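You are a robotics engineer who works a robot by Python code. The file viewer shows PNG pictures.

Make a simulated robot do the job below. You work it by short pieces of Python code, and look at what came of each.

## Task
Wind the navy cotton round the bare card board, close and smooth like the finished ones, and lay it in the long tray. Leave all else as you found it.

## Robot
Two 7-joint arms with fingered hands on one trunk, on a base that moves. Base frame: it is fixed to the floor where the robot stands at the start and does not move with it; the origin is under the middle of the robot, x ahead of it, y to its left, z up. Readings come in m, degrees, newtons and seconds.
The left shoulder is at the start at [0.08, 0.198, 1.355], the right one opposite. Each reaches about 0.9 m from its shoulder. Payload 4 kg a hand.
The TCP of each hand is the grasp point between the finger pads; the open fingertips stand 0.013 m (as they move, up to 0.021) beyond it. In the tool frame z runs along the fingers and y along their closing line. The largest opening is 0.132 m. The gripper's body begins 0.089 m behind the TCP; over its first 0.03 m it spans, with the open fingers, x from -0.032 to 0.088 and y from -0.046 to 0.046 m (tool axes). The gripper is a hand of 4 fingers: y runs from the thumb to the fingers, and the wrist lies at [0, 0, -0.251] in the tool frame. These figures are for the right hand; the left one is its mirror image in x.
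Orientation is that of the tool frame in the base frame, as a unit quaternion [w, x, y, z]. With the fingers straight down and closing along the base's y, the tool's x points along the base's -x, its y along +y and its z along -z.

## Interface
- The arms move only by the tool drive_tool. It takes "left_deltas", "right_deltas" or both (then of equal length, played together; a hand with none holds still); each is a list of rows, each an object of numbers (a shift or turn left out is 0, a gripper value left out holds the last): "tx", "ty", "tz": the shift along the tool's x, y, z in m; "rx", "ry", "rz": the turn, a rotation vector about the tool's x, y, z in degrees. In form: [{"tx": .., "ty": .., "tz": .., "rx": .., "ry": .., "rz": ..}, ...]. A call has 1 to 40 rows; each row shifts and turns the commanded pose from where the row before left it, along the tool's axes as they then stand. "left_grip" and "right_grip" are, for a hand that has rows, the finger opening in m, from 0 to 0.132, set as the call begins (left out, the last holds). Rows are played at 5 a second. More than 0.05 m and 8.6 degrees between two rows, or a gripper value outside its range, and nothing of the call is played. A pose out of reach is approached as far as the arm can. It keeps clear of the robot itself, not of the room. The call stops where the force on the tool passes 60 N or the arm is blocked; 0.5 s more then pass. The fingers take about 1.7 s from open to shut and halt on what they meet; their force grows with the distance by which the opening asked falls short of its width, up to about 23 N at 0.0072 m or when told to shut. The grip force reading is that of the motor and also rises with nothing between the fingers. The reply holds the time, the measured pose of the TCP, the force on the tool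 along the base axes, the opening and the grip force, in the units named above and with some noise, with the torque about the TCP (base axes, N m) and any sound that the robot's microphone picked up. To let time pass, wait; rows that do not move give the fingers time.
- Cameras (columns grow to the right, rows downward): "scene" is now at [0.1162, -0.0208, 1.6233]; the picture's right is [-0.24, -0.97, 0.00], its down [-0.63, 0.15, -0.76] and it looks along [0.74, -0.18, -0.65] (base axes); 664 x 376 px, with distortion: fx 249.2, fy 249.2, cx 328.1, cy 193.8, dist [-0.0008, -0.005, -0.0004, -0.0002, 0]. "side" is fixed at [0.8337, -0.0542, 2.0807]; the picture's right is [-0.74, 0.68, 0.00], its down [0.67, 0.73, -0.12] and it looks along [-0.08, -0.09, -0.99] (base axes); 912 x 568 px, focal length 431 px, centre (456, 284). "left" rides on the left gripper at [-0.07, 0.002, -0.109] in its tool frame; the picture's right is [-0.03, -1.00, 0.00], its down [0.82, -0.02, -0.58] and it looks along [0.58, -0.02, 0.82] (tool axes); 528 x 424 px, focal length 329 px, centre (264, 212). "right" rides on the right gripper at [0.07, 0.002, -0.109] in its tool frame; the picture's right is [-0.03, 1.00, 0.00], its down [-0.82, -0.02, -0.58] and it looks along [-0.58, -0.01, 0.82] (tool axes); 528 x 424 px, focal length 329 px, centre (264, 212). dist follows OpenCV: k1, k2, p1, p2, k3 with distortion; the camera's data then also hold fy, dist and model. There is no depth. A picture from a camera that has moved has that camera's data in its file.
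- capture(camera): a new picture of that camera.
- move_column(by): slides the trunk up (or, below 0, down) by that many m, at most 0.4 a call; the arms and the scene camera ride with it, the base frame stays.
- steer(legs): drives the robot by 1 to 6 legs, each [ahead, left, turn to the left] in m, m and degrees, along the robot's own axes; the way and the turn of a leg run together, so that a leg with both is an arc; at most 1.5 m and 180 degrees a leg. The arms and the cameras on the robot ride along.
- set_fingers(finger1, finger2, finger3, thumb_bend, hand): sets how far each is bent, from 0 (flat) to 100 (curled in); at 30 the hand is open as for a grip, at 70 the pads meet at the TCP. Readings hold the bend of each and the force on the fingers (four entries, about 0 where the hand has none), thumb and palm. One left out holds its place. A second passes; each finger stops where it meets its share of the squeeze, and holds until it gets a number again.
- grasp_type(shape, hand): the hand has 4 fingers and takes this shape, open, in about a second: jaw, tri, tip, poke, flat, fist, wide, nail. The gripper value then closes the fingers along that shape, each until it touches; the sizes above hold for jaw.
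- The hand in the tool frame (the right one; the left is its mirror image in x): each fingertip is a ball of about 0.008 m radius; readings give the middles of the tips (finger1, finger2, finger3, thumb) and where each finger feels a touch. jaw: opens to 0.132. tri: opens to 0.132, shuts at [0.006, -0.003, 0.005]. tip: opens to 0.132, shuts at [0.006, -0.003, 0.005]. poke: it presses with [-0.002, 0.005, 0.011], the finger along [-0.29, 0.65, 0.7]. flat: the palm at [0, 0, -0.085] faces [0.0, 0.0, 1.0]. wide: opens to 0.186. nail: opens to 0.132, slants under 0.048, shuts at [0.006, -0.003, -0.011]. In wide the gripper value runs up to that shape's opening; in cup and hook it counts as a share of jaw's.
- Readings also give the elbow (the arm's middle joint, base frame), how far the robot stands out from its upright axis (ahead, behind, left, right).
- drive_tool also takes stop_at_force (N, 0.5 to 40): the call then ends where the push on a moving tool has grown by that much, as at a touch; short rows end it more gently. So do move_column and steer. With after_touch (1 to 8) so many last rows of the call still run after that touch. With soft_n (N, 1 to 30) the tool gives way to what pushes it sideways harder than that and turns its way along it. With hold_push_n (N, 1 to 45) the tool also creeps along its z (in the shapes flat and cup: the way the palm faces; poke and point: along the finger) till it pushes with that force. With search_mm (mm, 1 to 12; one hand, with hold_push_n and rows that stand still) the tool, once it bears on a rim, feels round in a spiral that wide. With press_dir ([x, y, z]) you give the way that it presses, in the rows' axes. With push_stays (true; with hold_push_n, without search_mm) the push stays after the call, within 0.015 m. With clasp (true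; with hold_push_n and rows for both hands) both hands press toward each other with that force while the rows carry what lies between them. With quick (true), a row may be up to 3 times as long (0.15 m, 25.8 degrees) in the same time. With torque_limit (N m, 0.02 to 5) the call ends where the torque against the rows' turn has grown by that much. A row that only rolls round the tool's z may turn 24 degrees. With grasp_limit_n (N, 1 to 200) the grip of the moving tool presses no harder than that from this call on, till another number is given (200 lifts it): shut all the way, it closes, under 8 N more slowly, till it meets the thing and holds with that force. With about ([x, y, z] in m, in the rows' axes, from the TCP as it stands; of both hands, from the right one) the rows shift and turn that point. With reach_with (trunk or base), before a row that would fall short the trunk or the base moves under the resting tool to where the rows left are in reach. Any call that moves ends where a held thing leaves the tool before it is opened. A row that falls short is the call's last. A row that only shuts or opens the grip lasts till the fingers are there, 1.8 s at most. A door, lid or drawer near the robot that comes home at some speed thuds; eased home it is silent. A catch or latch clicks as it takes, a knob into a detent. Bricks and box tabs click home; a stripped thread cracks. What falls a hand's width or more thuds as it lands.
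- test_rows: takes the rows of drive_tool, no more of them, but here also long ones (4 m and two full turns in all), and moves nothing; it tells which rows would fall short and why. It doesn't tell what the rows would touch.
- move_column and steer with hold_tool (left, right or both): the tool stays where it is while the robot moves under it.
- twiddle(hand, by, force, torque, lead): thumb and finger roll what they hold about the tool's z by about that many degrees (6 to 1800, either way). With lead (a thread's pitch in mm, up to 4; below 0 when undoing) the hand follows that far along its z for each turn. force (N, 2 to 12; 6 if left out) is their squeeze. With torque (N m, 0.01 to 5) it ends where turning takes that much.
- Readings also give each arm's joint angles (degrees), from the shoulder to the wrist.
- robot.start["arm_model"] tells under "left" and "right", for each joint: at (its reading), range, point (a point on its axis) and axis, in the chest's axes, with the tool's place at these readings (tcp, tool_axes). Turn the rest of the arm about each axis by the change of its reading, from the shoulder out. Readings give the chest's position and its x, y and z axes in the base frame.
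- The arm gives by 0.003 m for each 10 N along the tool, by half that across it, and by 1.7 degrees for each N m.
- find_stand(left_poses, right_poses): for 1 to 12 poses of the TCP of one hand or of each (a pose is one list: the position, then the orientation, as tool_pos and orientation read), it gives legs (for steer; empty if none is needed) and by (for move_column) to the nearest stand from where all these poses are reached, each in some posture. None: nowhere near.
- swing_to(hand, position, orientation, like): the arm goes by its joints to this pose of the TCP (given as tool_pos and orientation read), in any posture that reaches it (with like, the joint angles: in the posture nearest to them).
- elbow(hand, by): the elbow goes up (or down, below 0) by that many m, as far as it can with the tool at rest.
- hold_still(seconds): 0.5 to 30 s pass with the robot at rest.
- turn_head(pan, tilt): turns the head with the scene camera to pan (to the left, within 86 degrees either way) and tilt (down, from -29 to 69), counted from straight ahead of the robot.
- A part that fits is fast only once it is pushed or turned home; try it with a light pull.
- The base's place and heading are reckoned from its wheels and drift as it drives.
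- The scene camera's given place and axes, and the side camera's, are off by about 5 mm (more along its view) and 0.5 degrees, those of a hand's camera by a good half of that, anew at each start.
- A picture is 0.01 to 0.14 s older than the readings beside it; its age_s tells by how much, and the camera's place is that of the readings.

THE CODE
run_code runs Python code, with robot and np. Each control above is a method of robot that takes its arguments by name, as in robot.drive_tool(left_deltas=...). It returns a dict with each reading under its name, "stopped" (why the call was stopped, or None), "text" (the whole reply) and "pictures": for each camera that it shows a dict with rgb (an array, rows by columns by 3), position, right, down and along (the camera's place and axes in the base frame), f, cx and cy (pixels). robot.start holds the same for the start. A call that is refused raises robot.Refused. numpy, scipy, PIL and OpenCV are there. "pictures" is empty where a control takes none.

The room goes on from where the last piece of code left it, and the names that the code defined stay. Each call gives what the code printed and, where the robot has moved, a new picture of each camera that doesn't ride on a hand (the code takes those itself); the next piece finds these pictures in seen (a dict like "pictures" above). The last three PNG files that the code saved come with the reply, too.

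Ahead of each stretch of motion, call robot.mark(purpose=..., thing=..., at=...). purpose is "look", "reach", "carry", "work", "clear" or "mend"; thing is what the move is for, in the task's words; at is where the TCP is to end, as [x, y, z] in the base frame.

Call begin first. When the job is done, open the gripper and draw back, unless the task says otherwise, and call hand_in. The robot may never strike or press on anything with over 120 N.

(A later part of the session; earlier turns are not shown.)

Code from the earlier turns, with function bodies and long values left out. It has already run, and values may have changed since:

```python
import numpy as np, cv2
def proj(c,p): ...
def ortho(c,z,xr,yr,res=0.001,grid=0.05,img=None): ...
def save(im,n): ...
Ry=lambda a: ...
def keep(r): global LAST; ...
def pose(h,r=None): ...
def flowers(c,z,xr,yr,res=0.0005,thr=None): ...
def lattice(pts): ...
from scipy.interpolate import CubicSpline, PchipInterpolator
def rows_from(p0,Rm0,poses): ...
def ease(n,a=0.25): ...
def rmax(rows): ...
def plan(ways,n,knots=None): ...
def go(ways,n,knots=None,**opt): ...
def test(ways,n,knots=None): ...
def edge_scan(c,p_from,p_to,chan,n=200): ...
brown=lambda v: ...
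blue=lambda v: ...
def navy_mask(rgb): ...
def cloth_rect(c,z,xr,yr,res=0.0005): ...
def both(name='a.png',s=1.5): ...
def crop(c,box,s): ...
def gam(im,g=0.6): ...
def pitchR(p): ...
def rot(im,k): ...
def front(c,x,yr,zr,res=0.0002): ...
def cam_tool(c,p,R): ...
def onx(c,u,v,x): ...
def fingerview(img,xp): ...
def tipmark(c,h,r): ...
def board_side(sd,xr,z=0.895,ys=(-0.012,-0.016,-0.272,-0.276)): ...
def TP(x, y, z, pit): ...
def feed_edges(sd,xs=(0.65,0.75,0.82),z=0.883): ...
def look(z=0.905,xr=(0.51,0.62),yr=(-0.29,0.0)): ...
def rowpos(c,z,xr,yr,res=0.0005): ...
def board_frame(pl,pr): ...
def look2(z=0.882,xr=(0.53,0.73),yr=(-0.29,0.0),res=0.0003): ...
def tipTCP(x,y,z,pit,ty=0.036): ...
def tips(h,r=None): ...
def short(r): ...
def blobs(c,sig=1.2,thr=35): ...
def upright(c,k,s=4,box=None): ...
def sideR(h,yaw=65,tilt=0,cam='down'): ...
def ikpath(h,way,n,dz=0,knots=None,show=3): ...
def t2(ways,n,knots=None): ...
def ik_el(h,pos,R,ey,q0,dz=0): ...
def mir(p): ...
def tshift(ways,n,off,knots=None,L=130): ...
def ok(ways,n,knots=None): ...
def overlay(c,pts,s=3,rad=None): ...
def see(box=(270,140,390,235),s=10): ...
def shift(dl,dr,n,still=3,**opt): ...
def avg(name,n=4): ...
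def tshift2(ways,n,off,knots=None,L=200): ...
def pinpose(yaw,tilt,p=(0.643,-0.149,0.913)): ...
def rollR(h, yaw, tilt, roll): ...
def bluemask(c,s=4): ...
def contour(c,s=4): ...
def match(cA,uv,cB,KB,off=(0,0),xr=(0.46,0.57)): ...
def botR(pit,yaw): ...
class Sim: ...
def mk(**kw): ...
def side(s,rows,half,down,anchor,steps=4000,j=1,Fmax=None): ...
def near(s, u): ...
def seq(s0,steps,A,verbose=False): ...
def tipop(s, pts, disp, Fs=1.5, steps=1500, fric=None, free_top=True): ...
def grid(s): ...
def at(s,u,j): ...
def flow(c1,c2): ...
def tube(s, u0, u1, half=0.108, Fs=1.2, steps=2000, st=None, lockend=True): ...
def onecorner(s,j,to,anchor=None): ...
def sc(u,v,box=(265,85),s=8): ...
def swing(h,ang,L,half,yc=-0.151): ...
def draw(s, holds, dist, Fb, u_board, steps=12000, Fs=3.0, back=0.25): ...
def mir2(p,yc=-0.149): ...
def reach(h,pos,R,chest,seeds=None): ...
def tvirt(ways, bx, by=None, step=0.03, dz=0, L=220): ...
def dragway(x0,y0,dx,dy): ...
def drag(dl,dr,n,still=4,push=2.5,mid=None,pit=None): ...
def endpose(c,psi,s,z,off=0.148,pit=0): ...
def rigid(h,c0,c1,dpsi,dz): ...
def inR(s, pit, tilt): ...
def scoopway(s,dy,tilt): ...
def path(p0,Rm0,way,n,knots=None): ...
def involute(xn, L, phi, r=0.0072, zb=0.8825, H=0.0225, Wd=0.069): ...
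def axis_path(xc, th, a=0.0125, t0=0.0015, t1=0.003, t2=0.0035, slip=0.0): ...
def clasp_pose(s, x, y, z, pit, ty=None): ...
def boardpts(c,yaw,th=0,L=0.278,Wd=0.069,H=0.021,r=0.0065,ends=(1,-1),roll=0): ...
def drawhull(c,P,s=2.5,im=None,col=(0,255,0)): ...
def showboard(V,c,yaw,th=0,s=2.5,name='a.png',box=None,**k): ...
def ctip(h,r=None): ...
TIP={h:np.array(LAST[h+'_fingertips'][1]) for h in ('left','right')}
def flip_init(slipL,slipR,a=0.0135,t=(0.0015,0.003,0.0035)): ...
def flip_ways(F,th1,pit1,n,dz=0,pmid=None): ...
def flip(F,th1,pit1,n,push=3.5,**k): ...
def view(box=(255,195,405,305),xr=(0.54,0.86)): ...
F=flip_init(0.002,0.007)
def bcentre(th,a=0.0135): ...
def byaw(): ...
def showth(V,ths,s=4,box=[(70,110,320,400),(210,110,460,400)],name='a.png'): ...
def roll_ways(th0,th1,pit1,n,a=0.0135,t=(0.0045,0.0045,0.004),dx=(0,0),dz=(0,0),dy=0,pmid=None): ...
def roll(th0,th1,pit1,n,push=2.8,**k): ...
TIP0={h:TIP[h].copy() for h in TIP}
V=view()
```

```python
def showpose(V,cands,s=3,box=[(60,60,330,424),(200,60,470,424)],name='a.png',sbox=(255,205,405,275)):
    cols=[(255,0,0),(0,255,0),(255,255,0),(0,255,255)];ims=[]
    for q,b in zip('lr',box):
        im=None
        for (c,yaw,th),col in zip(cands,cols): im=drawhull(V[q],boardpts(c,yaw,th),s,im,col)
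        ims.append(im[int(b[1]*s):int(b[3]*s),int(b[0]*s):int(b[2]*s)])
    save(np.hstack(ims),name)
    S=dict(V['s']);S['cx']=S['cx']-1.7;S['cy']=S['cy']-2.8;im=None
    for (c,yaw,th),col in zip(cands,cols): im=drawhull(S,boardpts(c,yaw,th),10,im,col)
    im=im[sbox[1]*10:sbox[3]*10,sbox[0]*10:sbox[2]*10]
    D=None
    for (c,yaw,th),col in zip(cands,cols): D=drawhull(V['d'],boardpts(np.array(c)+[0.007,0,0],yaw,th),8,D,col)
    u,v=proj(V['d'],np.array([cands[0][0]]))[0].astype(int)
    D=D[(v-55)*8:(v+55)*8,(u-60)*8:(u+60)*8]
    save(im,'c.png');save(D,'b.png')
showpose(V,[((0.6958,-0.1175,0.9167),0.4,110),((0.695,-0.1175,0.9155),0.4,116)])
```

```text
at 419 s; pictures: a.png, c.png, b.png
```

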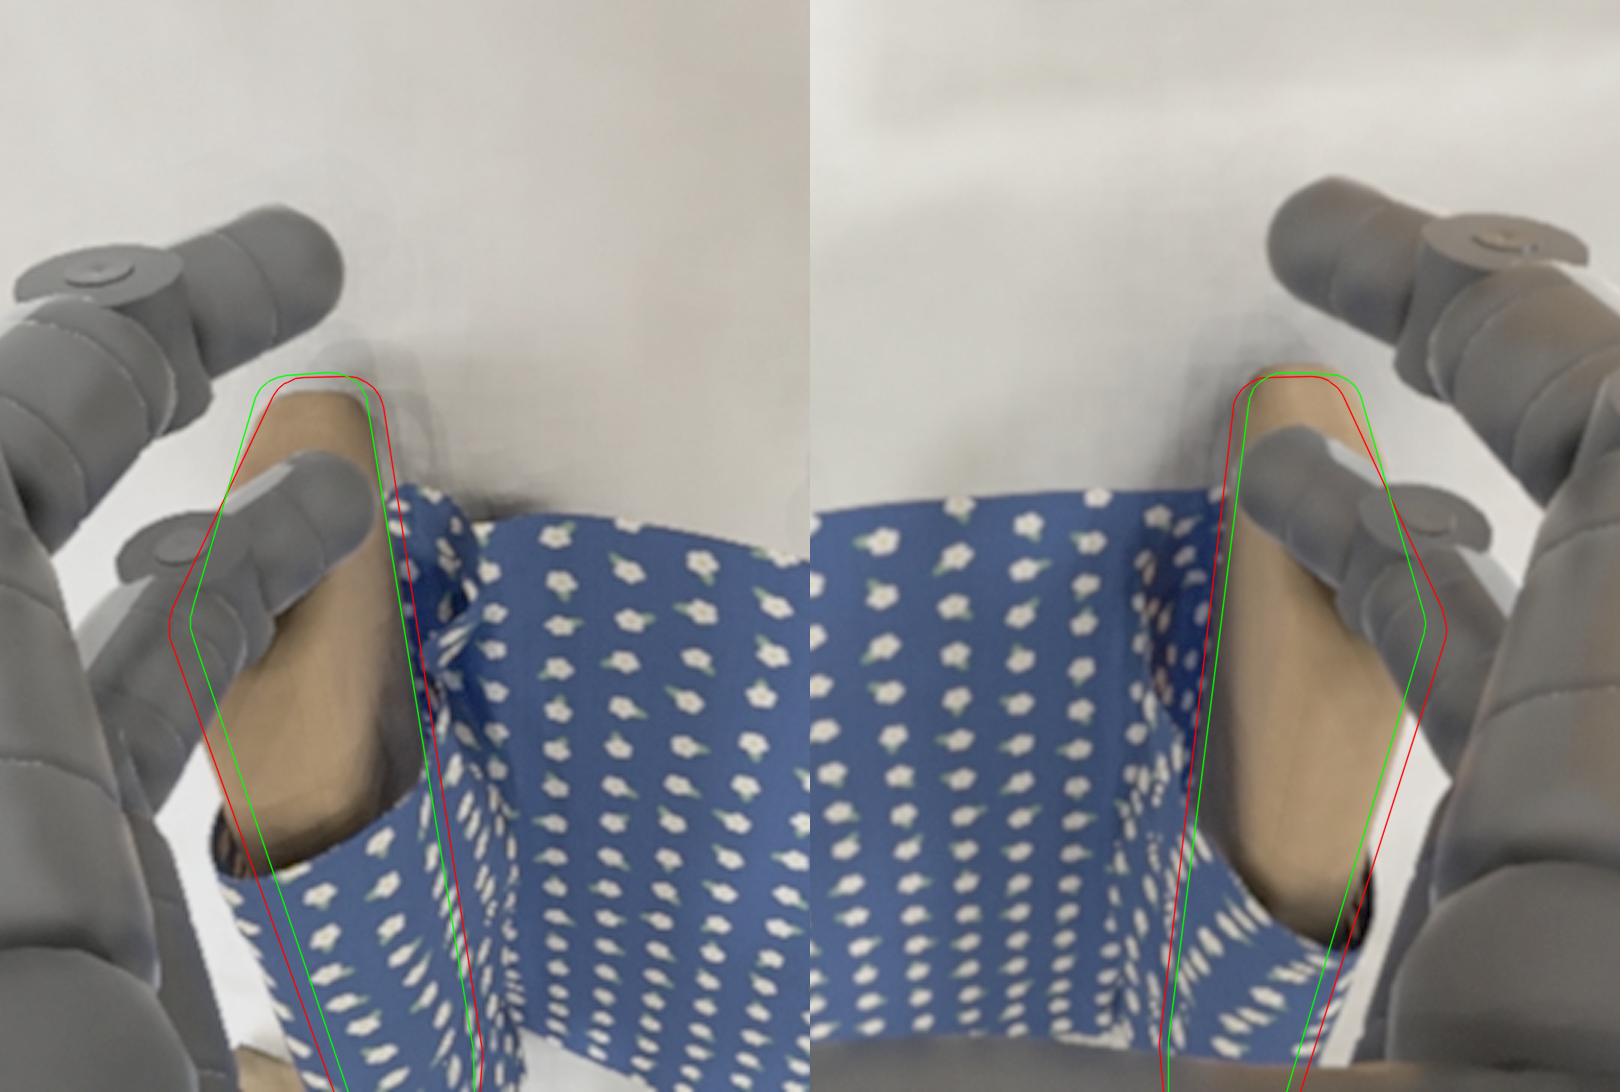

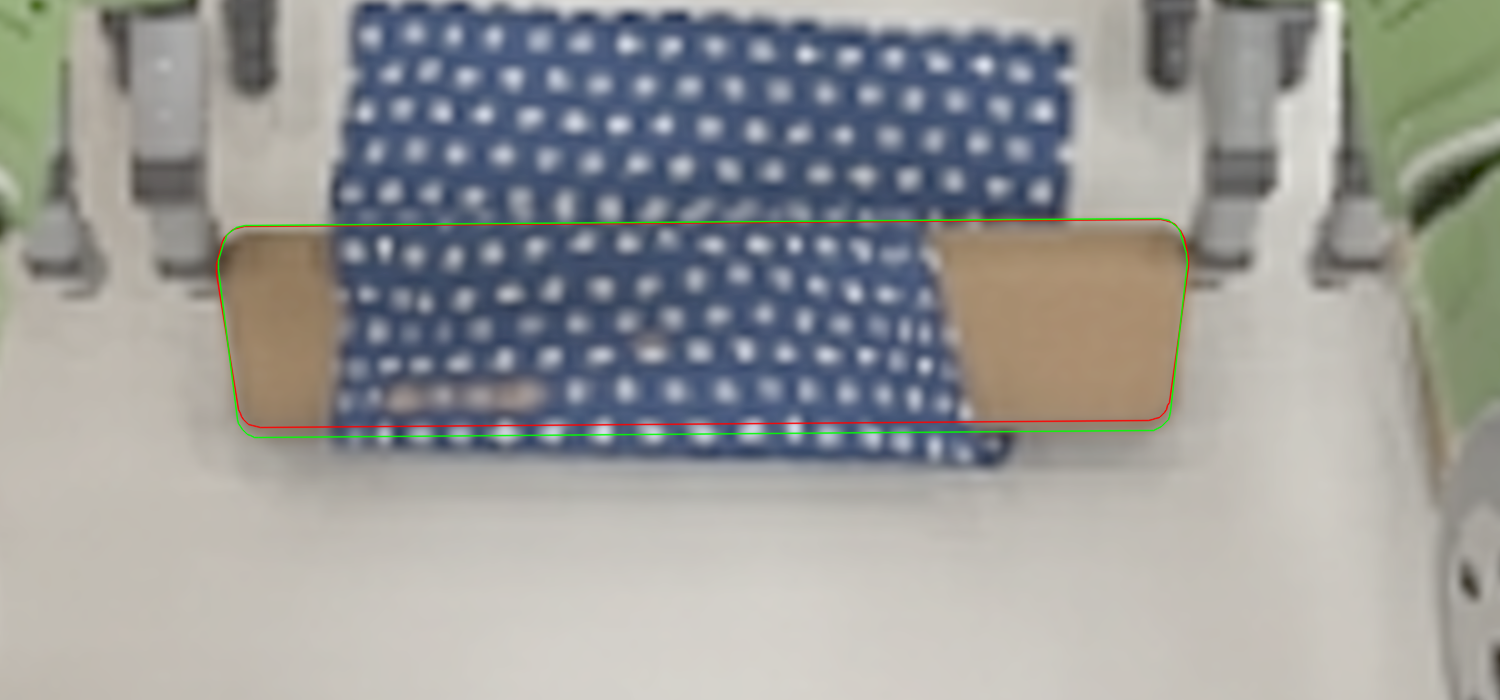

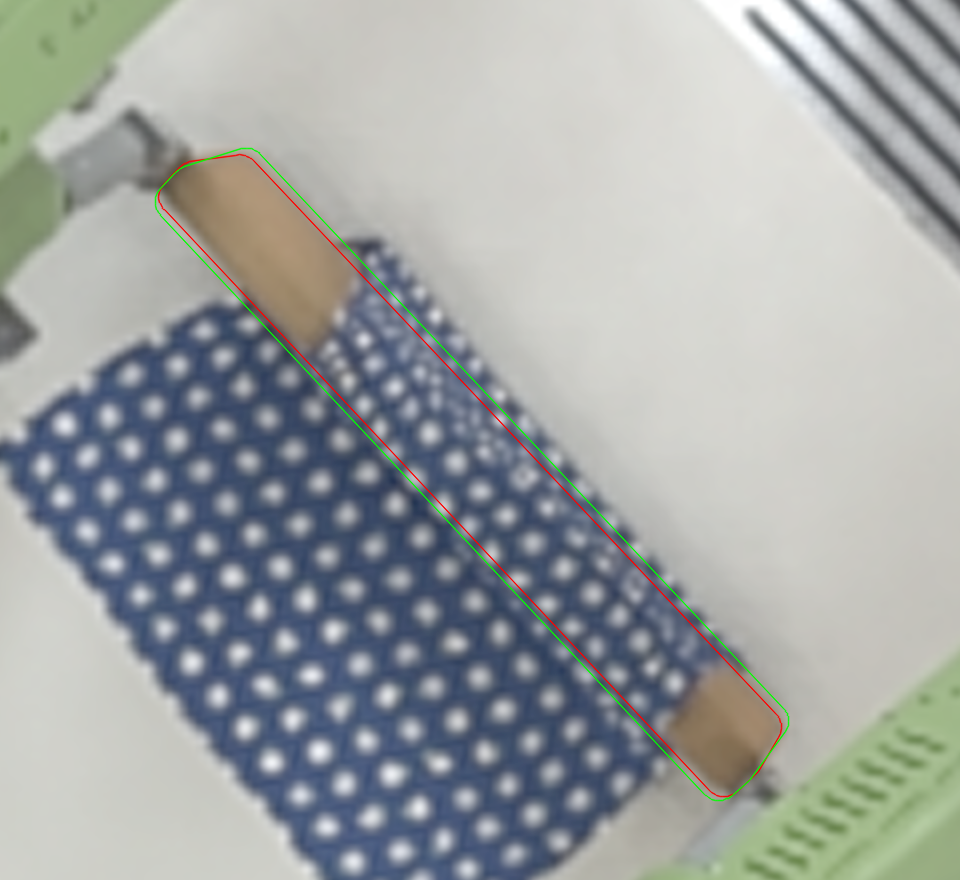

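```python
def rigid_ways(B0,th0,pts,n,yaw=0):
    # move the board rigidly: pts = [(Bx,Bz,theta)], B = middle of its leading side
    kw={}
    for h in ('left','right'):
        p0,R0=pose(h);b0=np.array([B0[0],p0[1],B0[1]]);way=[]
        for i,(x,z,th) in enumerate(pts):
            Q=Ry(th-th0);s=1 if h=='left' else -1
            way.append((np.array([x-s*0.147*np.radians(yaw)*(i+1)/len(pts),p0[1],z])+Q@(p0-b0),Q@R0))
        kw[h+'_deltas']=rows_from(p0,R0,path(p0,R0,way,n))
    return kw
def runclasp(kw,push):
    t=robot.test_rows(**kw)['text']
    if 'every row is in reach' not in t: print([l[:260] for l in t.split('\n') if 'fingertips' not in l]);return None
    r=keep(robot.drive_tool(**kw,clasp=True,hold_push_n=push));short(r)
    print(np.round(ctip('left'),4),np.round(ctip('right'),4),r['left_touch'],r['right_touch']);return r
def cen(B,th): return (B[0]-0.0345*np.cos(np.radians(th)),-0.1175,B[1]+0.0345*np.sin(np.radians(th)))
robot.mark(purpose='mend',thing='navy cotton',at=[0.69,0.047,0.96])
r=runclasp(rigid_ways((0.6826,0.8838),111,[(0.681,0.893,104),(0.668,0.902,90),(0.650,0.902,86)],14),3.2)
V=both('d.png',1.8);V['s']=avg('scene');V['d']=avg('side')
save(gam(ortho(V['d'],0.885,(0.58,0.86),(-0.33,0.08),res=0.0004,grid=0.02)),'a.png')
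save(gam(crop(V['s'],(255,195,405,285),9)),'c.png')
save(np.hstack([drawhull(V[q],boardpts(cen((0.650,0.902),86),0.4,86),2) for q in 'lr']),'b.png')
```

```text
t 422.4 stop None []
   left [0.6974, 0.0492, 0.9629] F [0.8, 3.8, 0.0] w 0.069 ff [0.0, 3.7, 0.1, 0.0, 0.1, 0.1]
   right [0.6981, -0.2836, 0.9634] F [-0.6, -4.4, 0.5] w 0.0701 ff [0.1, 3.7, 0.0, 0.0, 0.1, 0.1]
[0.6556 0.0317 0.9523] [ 0.6576 -0.2648  0.9535] [None, [0.0257, 0.0548, -0.0143], None, None] [None, [-0.0256, 0.0542, -0.0126], None, None]
at 423 s; pictures: scene, side, d.png, a.png, c.png
```

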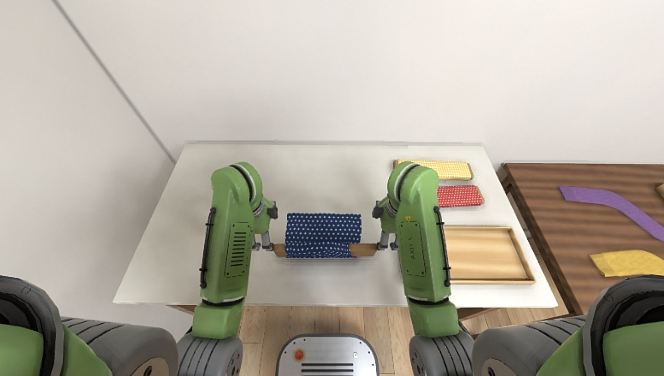

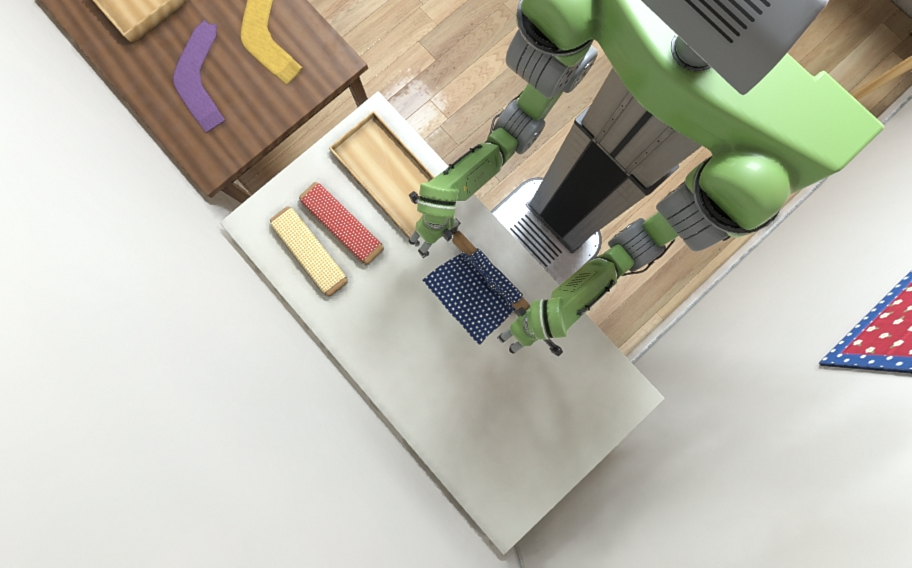

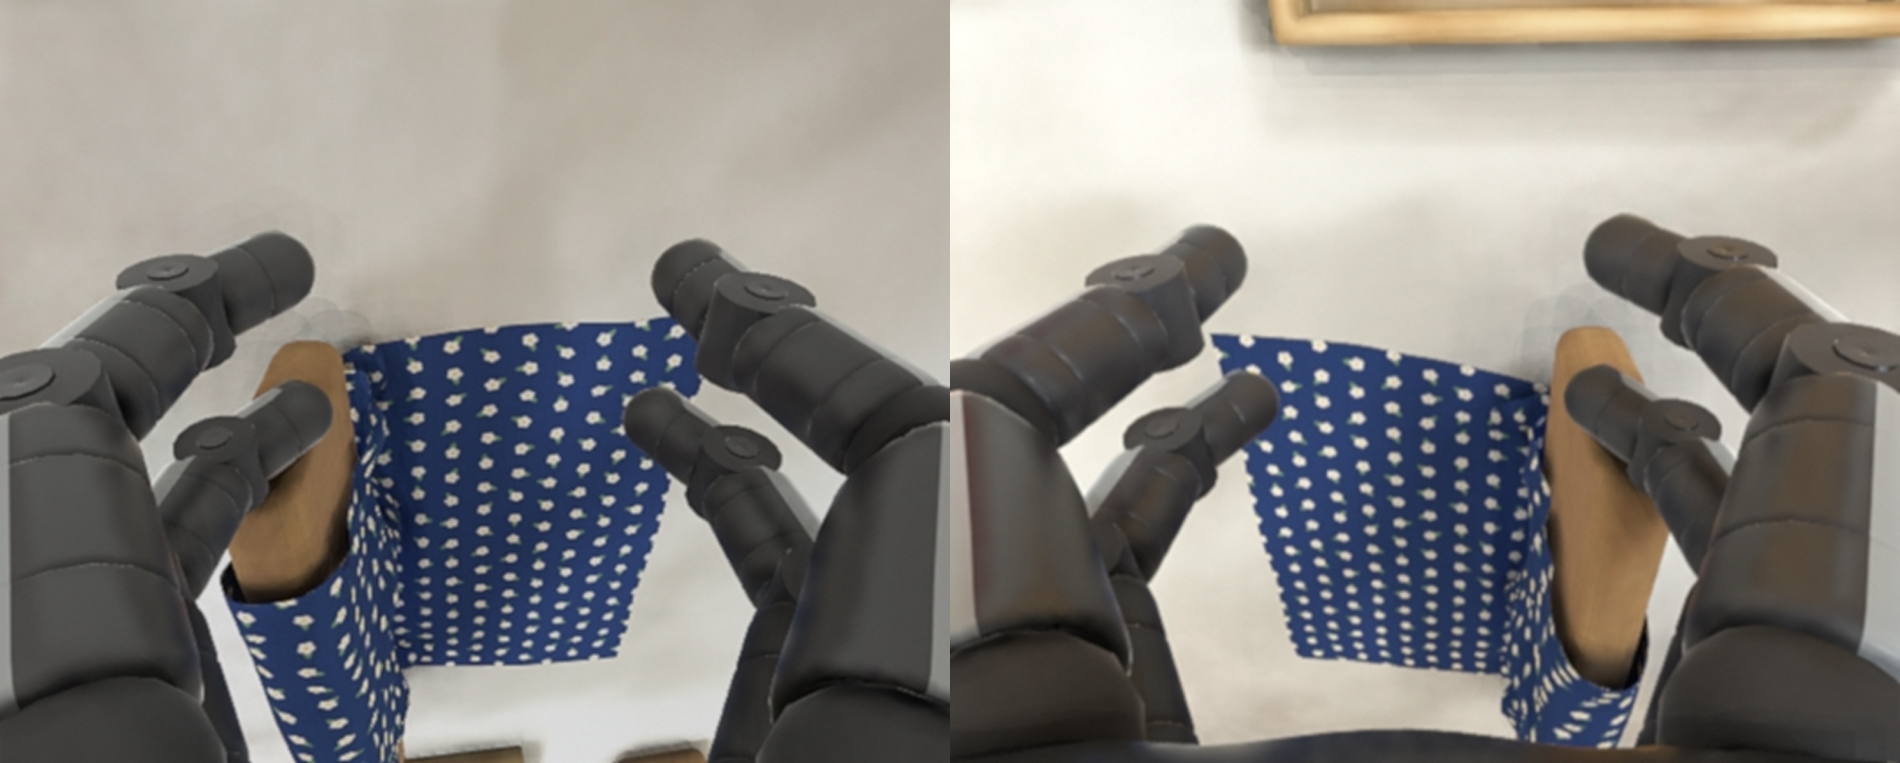

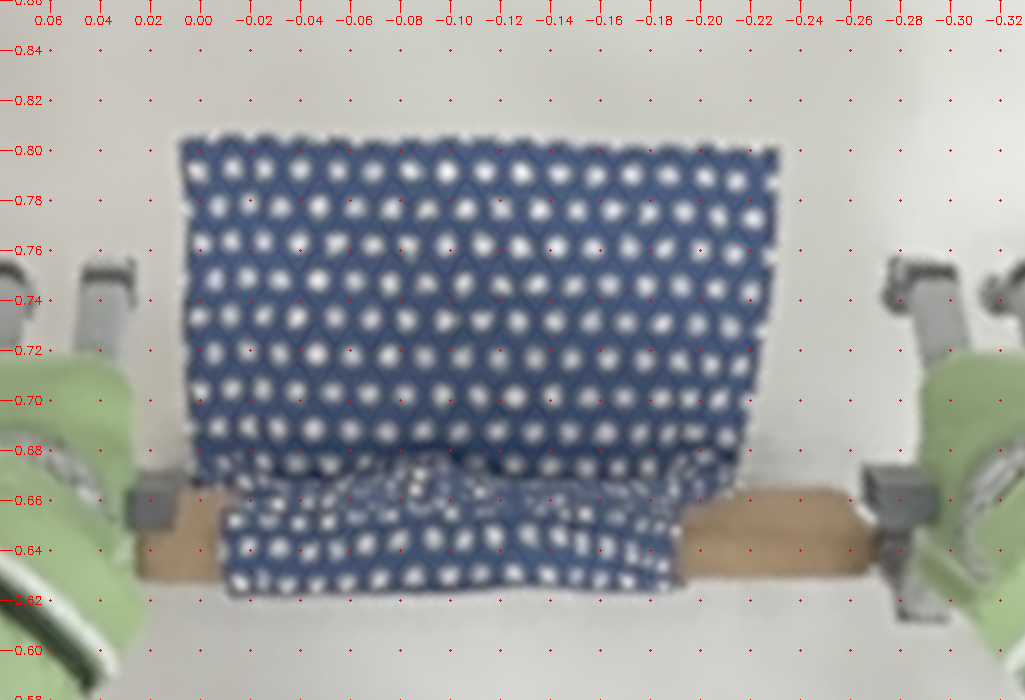

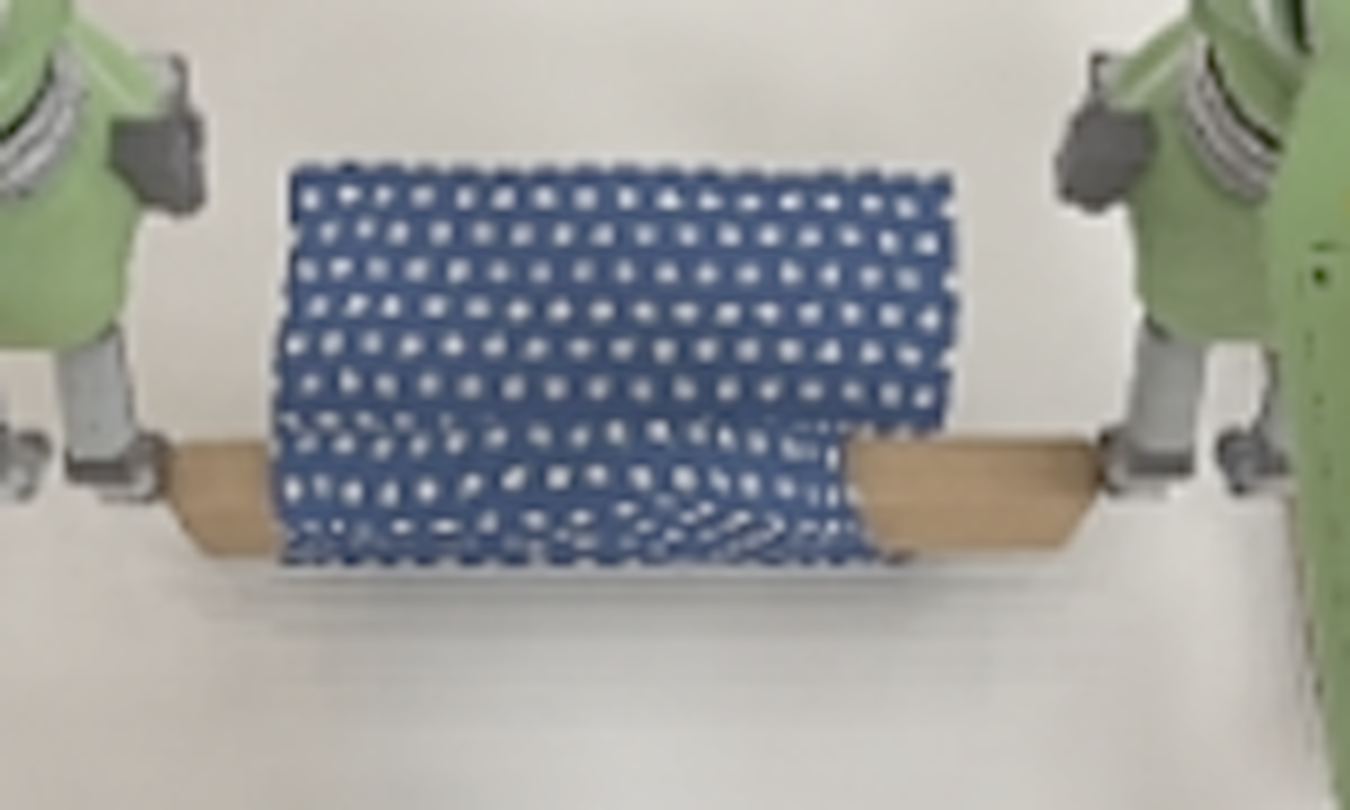

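```python
Vl=avg('left');Vr=avg('right')
P=boardpts(cen((0.650,0.902),86),0.4,86)
a=drawhull(Vl,P,5)[170*5:424*5,100*5:280*5];b=drawhull(Vr,P,5)[170*5:424*5,250*5:430*5]
save(np.hstack([a,b]),'a.png')
u,v=proj(V['d'],np.array([[0.66,-0.1175,0.92]]))[0].astype(int)
save(gam(crop(V['d'],(u-60,v-55,u+60,v+55),10)),'b.png')
```

```text
at 423 s; pictures: a.png, b.png
```

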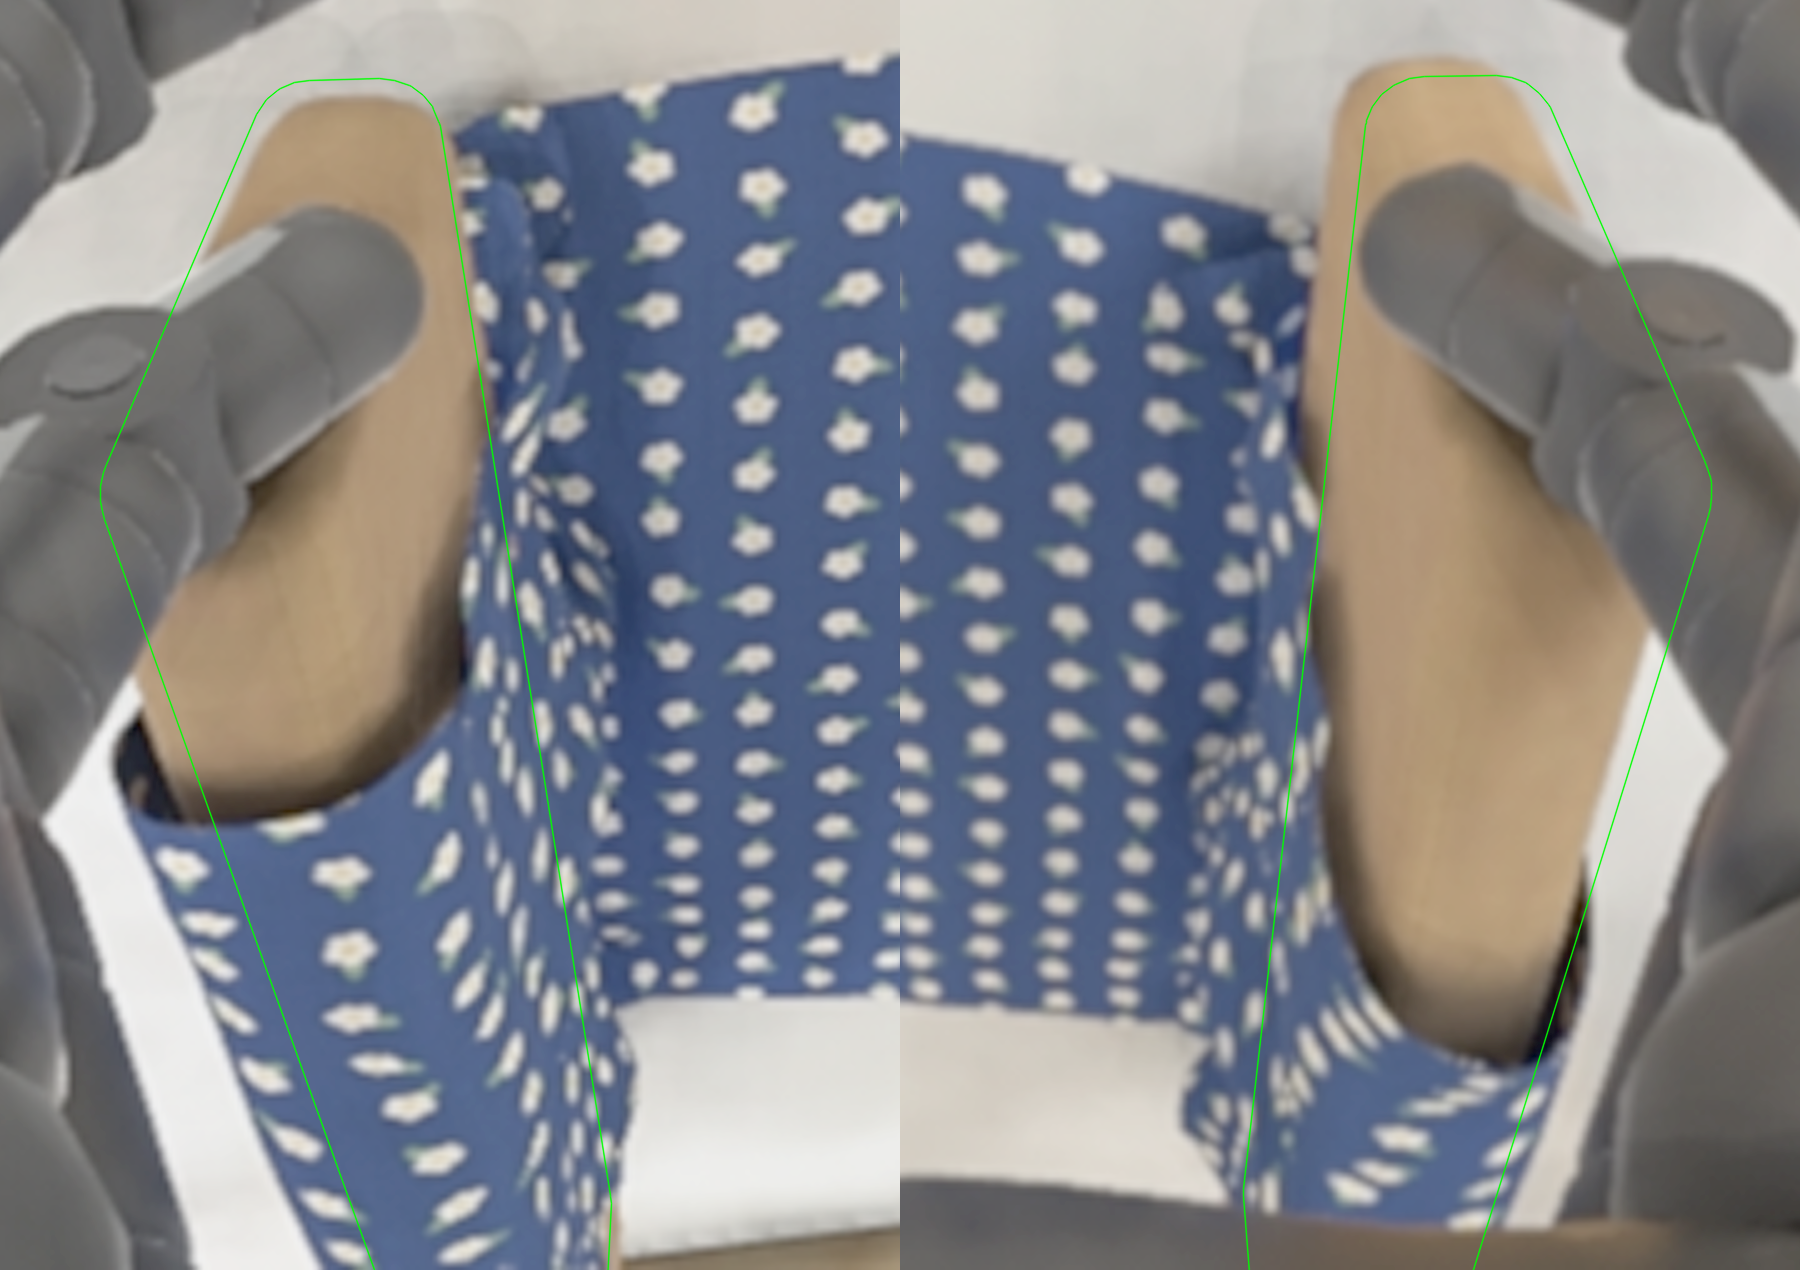

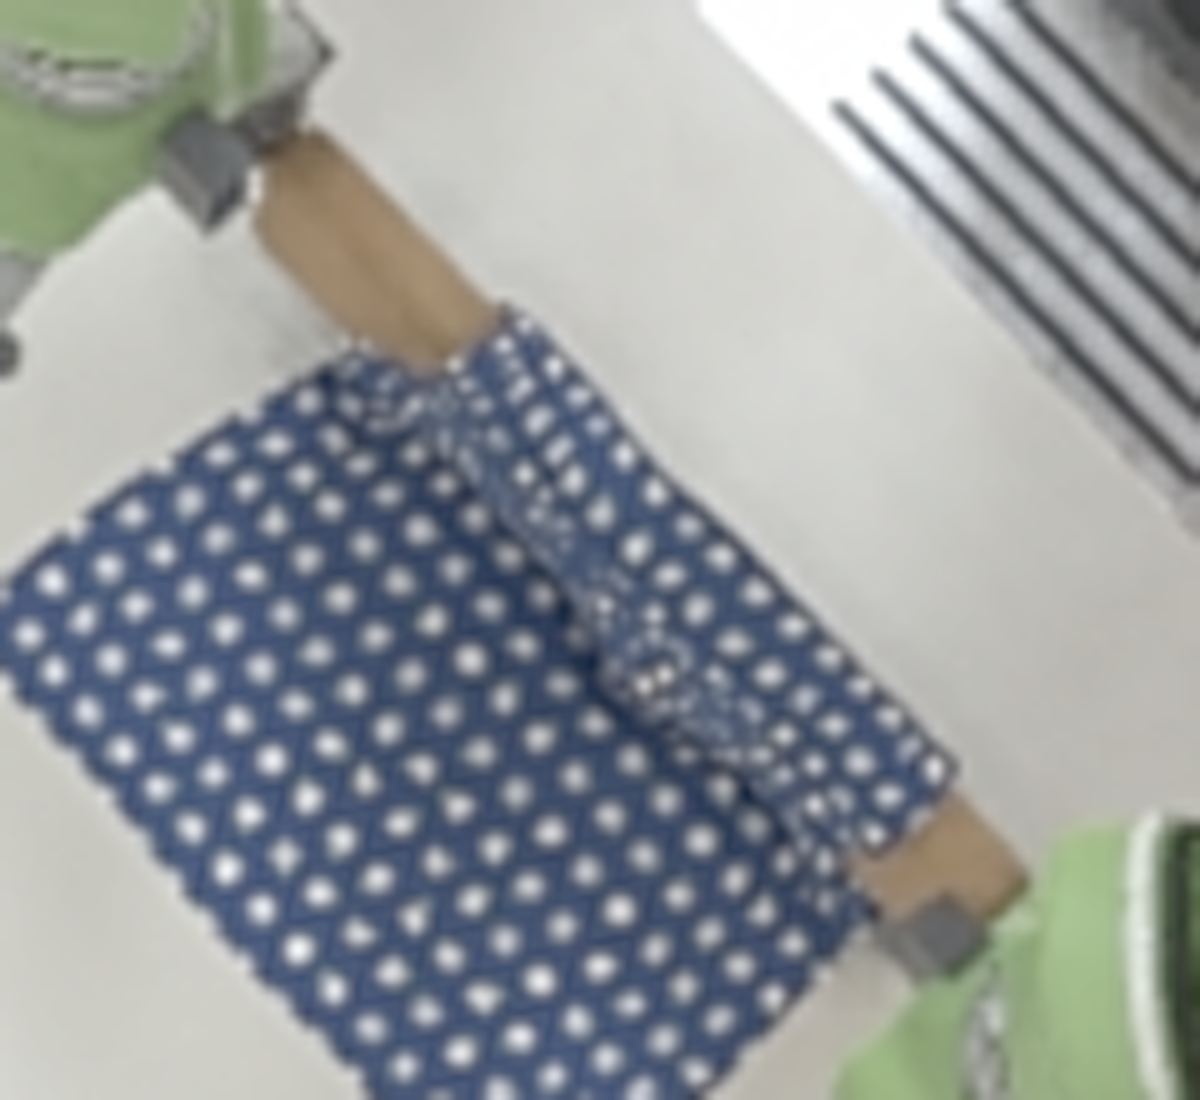

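```python
kw=rigid_ways((0.650,0.902),86,[(0.645,0.8935,89),(0.640,0.8872,97),(0.6395,0.888,116)],14,yaw=-0.8)
for h in ('left','right'):
    R0=pose(h)[1];d=R0.T@np.array([0,0.004/7,0])
    for row in kw[h+'_deltas'][:7]: row['tx']+=float(d[0]);row['ty']+=float(d[1]);row['tz']+=float(d[2])
robot.mark(purpose='work',thing='card board',at=[0.71,0.051,0.915])
r=runclasp(kw,2.6)
print(np.round(tips('left'),4),np.round(tips('right'),4))
V=both('d.png',1.8);V['s']=avg('scene');V['d']=avg('side')
c=np.array(cen((0.6395,0.888),116))+[0,0.004,0]
showpose(V,[(c,-0.4,116)])
```

```text
t 426.0 stop None []
   left [0.7106, 0.0521, 0.917] F [0.3, 2.3, -1.0] w 0.0691 ff [0.1, 2.5, 0.0, 0.0, 0.1, 0.0]
   right [0.7091, -0.2801, 0.918] F [0.2, -3.2, 0.3] w 0.0702 ff [0.0, 2.4, 0.0, 0.0, 0.1, 0.0]
[0.6692 0.0344 0.9287] [ 0.6677 -0.262   0.9299] [None, [0.0258, 0.0548, -0.0142], None, None] [None, [-0.0258, 0.0537, -0.0125], None, None]
[[0.6703 0.0702 0.9285]
 [0.6692 0.0344 0.9287]
 [0.7479 0.0329 0.8956]
 [0.7483 0.0708 0.8944]] [[ 0.668  -0.2981  0.9304]
 [ 0.6677 -0.262   0.9299]
 [ 0.7466 -0.2621  0.8963]
 [ 0.7458 -0.2991  0.896 ]]
at 426 s; pictures: scene, side, a.png, c.png, b.png
```

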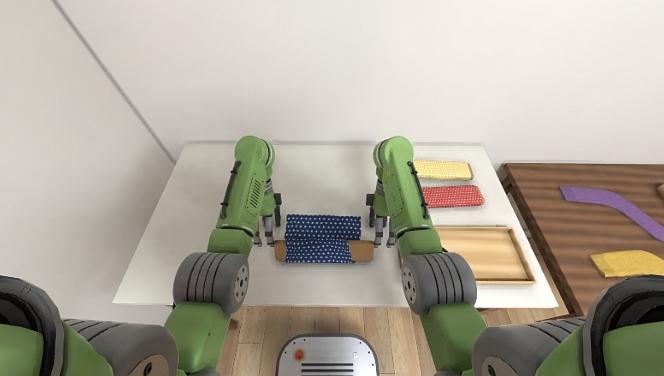

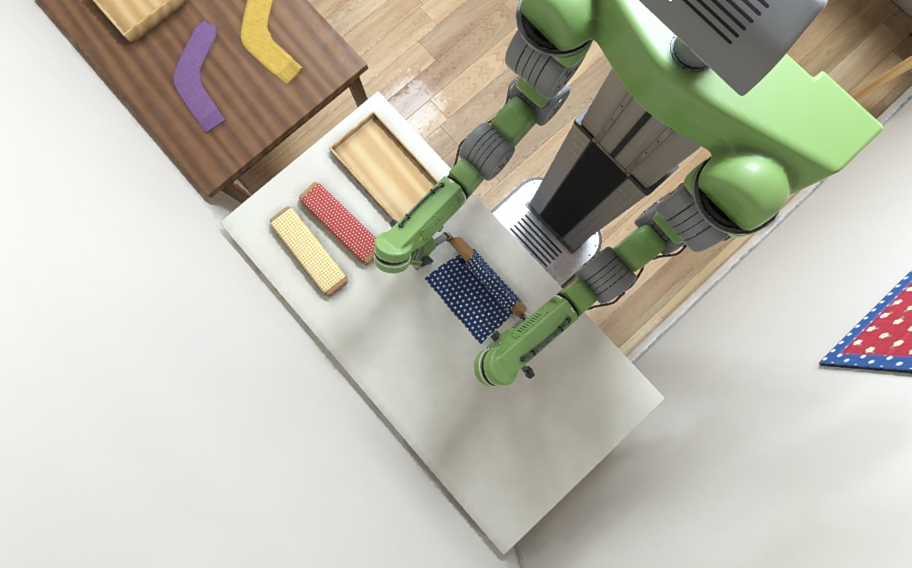

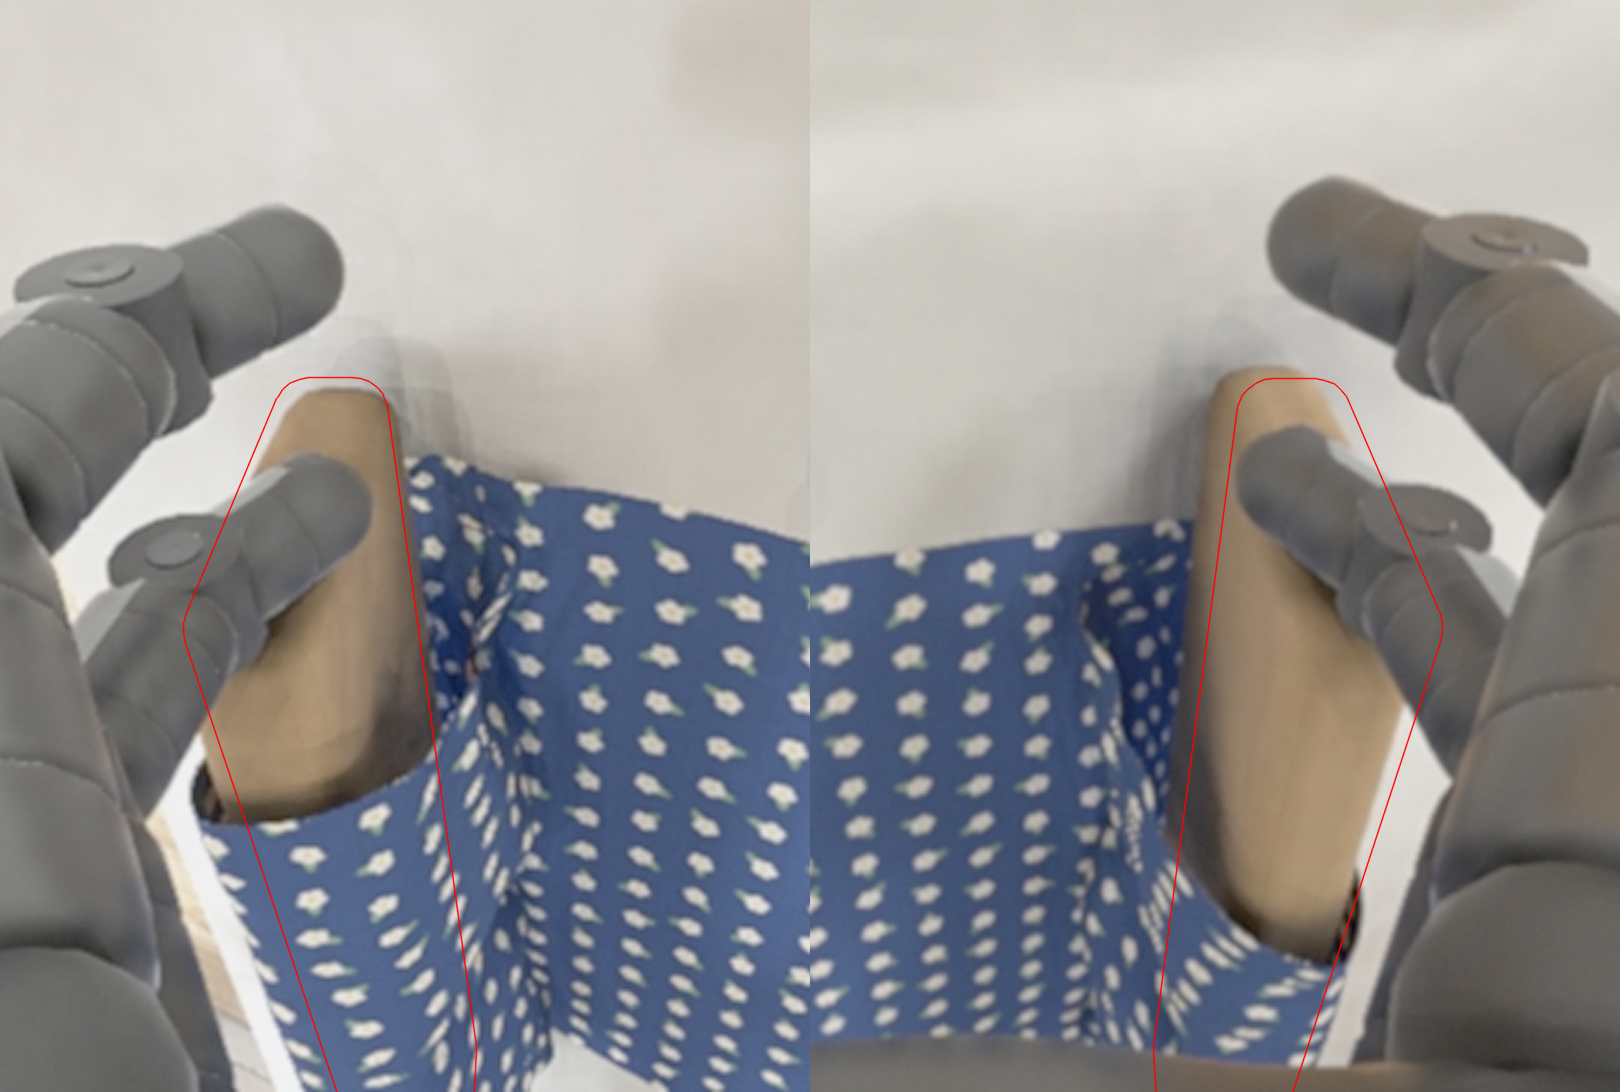

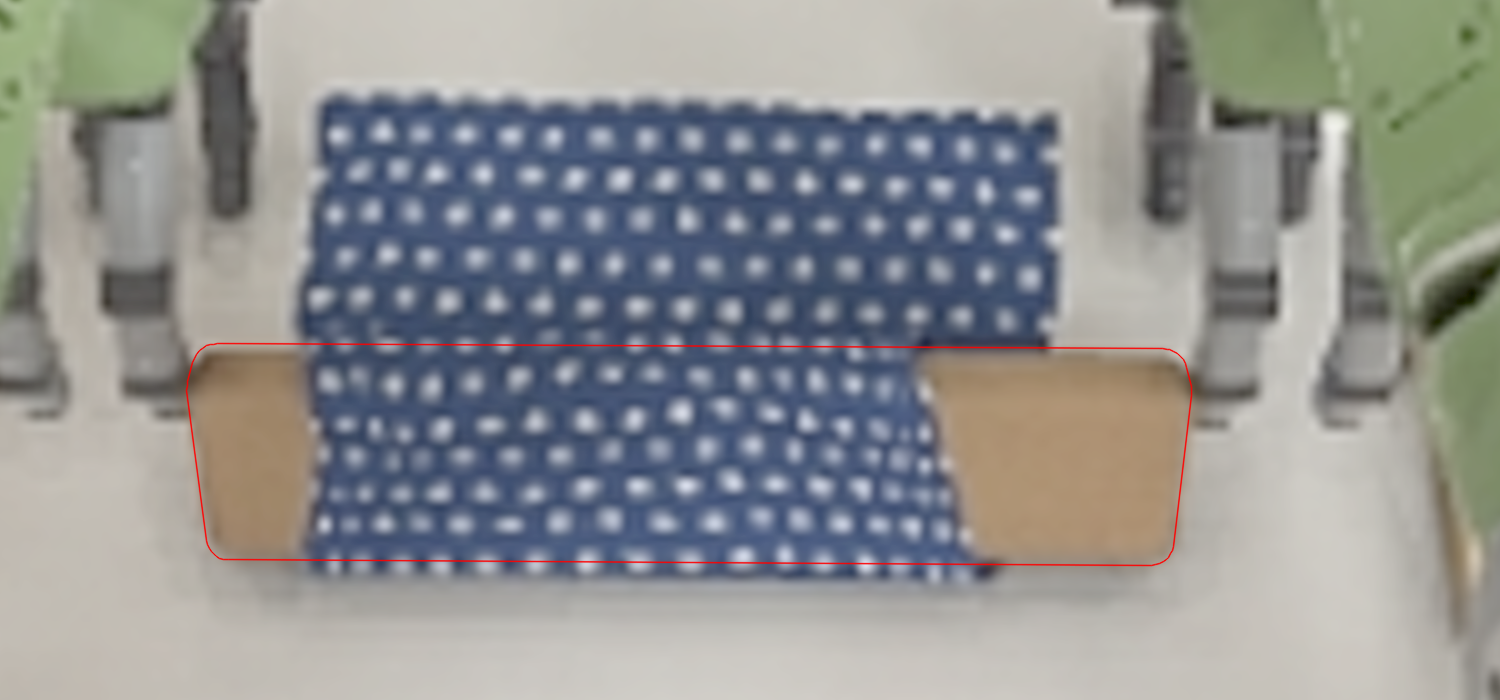

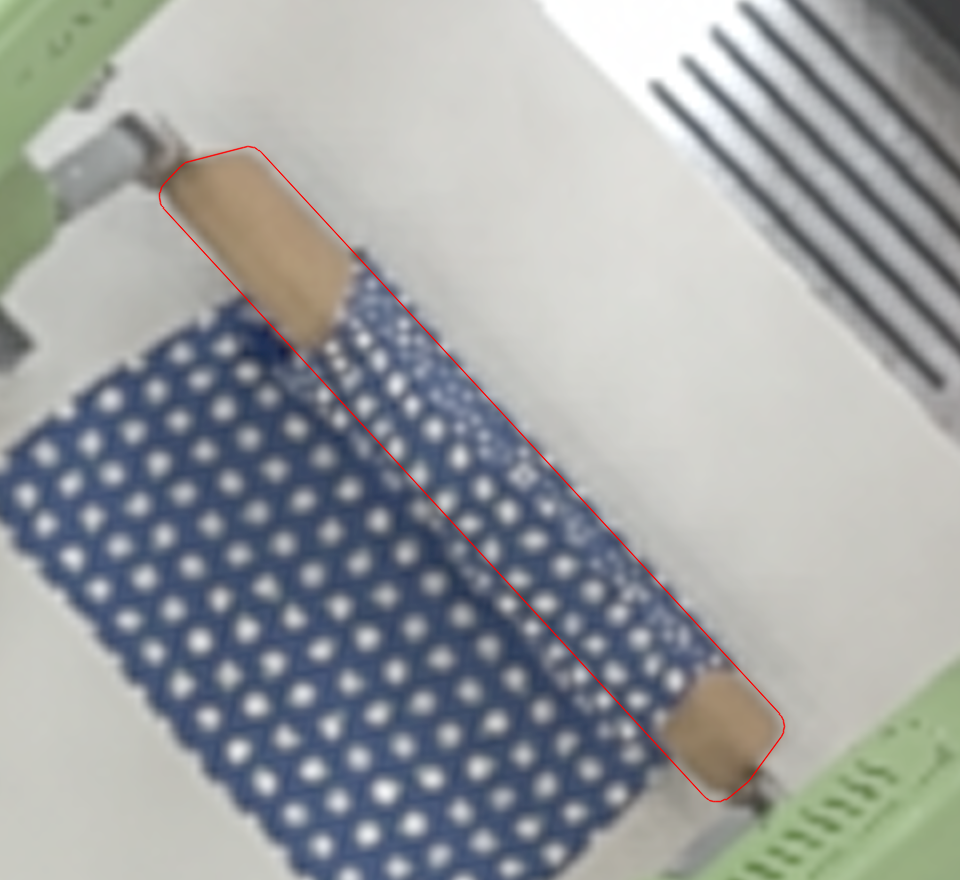

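```python
def fall_ways(P,C2,dth,pits,n,drop=0.002,back=0.002,rr=0.0075):
    # axis P (tool frame, per hand) swings about the corner C2 by dth degrees; pits = [(share, pitch)]
    kw={}
    for h in ('left','right'):
        p0,R0=pose(h);pit0=np.degrees(np.arctan2(-R0[0,2],-R0[2,2]));Ph=np.array([TIP0[h][0],P[0],P[1]])
        a0=p0+R0@Ph;m=np.mean([pose(k)[0]+pose(k)[1]@np.array([TIP0[k][0],P[0],P[1]]) for k in TIP0],0)
        v=np.array([m[0]-C2[0],0,m[2]-C2[1]]);f=PchipInterpolator([0]+[q[0] for q in pits],[pit0]+[q[1] for q in pits]);ps=[]
        off=np.array([-back,0,-drop])
        if drop: ps+=[(p0+off*0.5,R0),(p0+off,R0)]
        for u in np.clip(ease(n),0,1):
            R=Ry(float(f(u))-pit0)@R0
            ps.append((a0+off+Ry(dth*u)@v-v+[rr*np.radians(dth*u),0,0]-R@Ph,R))
        kw[h+'_deltas']=rows_from(p0,R0,ps)
        if h=='left':
            for p,R in ps[1::3]: print(np.round(p+R@np.array([0,0.043,0.005]),4)[[0,2]],np.round(p+R@np.array([0,-0.043,0.005]),4)[[0,2]])
    return kw
kw=fall_ways((0.054,-0.0135),(0.6468,0.8925),60,[(0.15,19),(0.3,11),(0.52,0),(0.77,-18),(1,-40)],14,drop=0.0022)
print([rmax(v) for v in kw.values()])
r=runclasp(kw,1.8)
V=view()
```

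```text
[0.6671 0.9271] [0.7462 0.8933]
[0.6779 0.924 ] [0.759  0.8954]
[0.6993 0.9158] [0.7849 0.9073]
[0.7178 0.9059] [0.8022 0.9222]
[0.7312 0.8978] [0.8036 0.9442]
[(np.float64(0.008055364267068843), np.float64(7.947263630822595)), (np.float64(0.008048726951854927), np.float64(7.947263630822594))]
t 429.9 stop None []
   left [0.7641, 0.0519, 0.9279] F [-0.1, 0.9, 0.0] w 0.0698 ff [0.1, 1.2, 0.1, 0.1, 0.0, 0.0]
   right [0.7613, -0.2804, 0.9295] F [0.0, -1.8, -0.7] w 0.0701 ff [0.0, 1.3, 0.0, 0.0, 0.0, 0.1]
[0.7345 0.0347 0.8951] [ 0.7319 -0.2625  0.8979] [None, [0.0267, 0.0549, -0.0195], None, None] [None, [-0.0267, 0.0552, -0.0192], None, None]
at 432 s; pictures: scene, side, b.png, c.png, a.png
```

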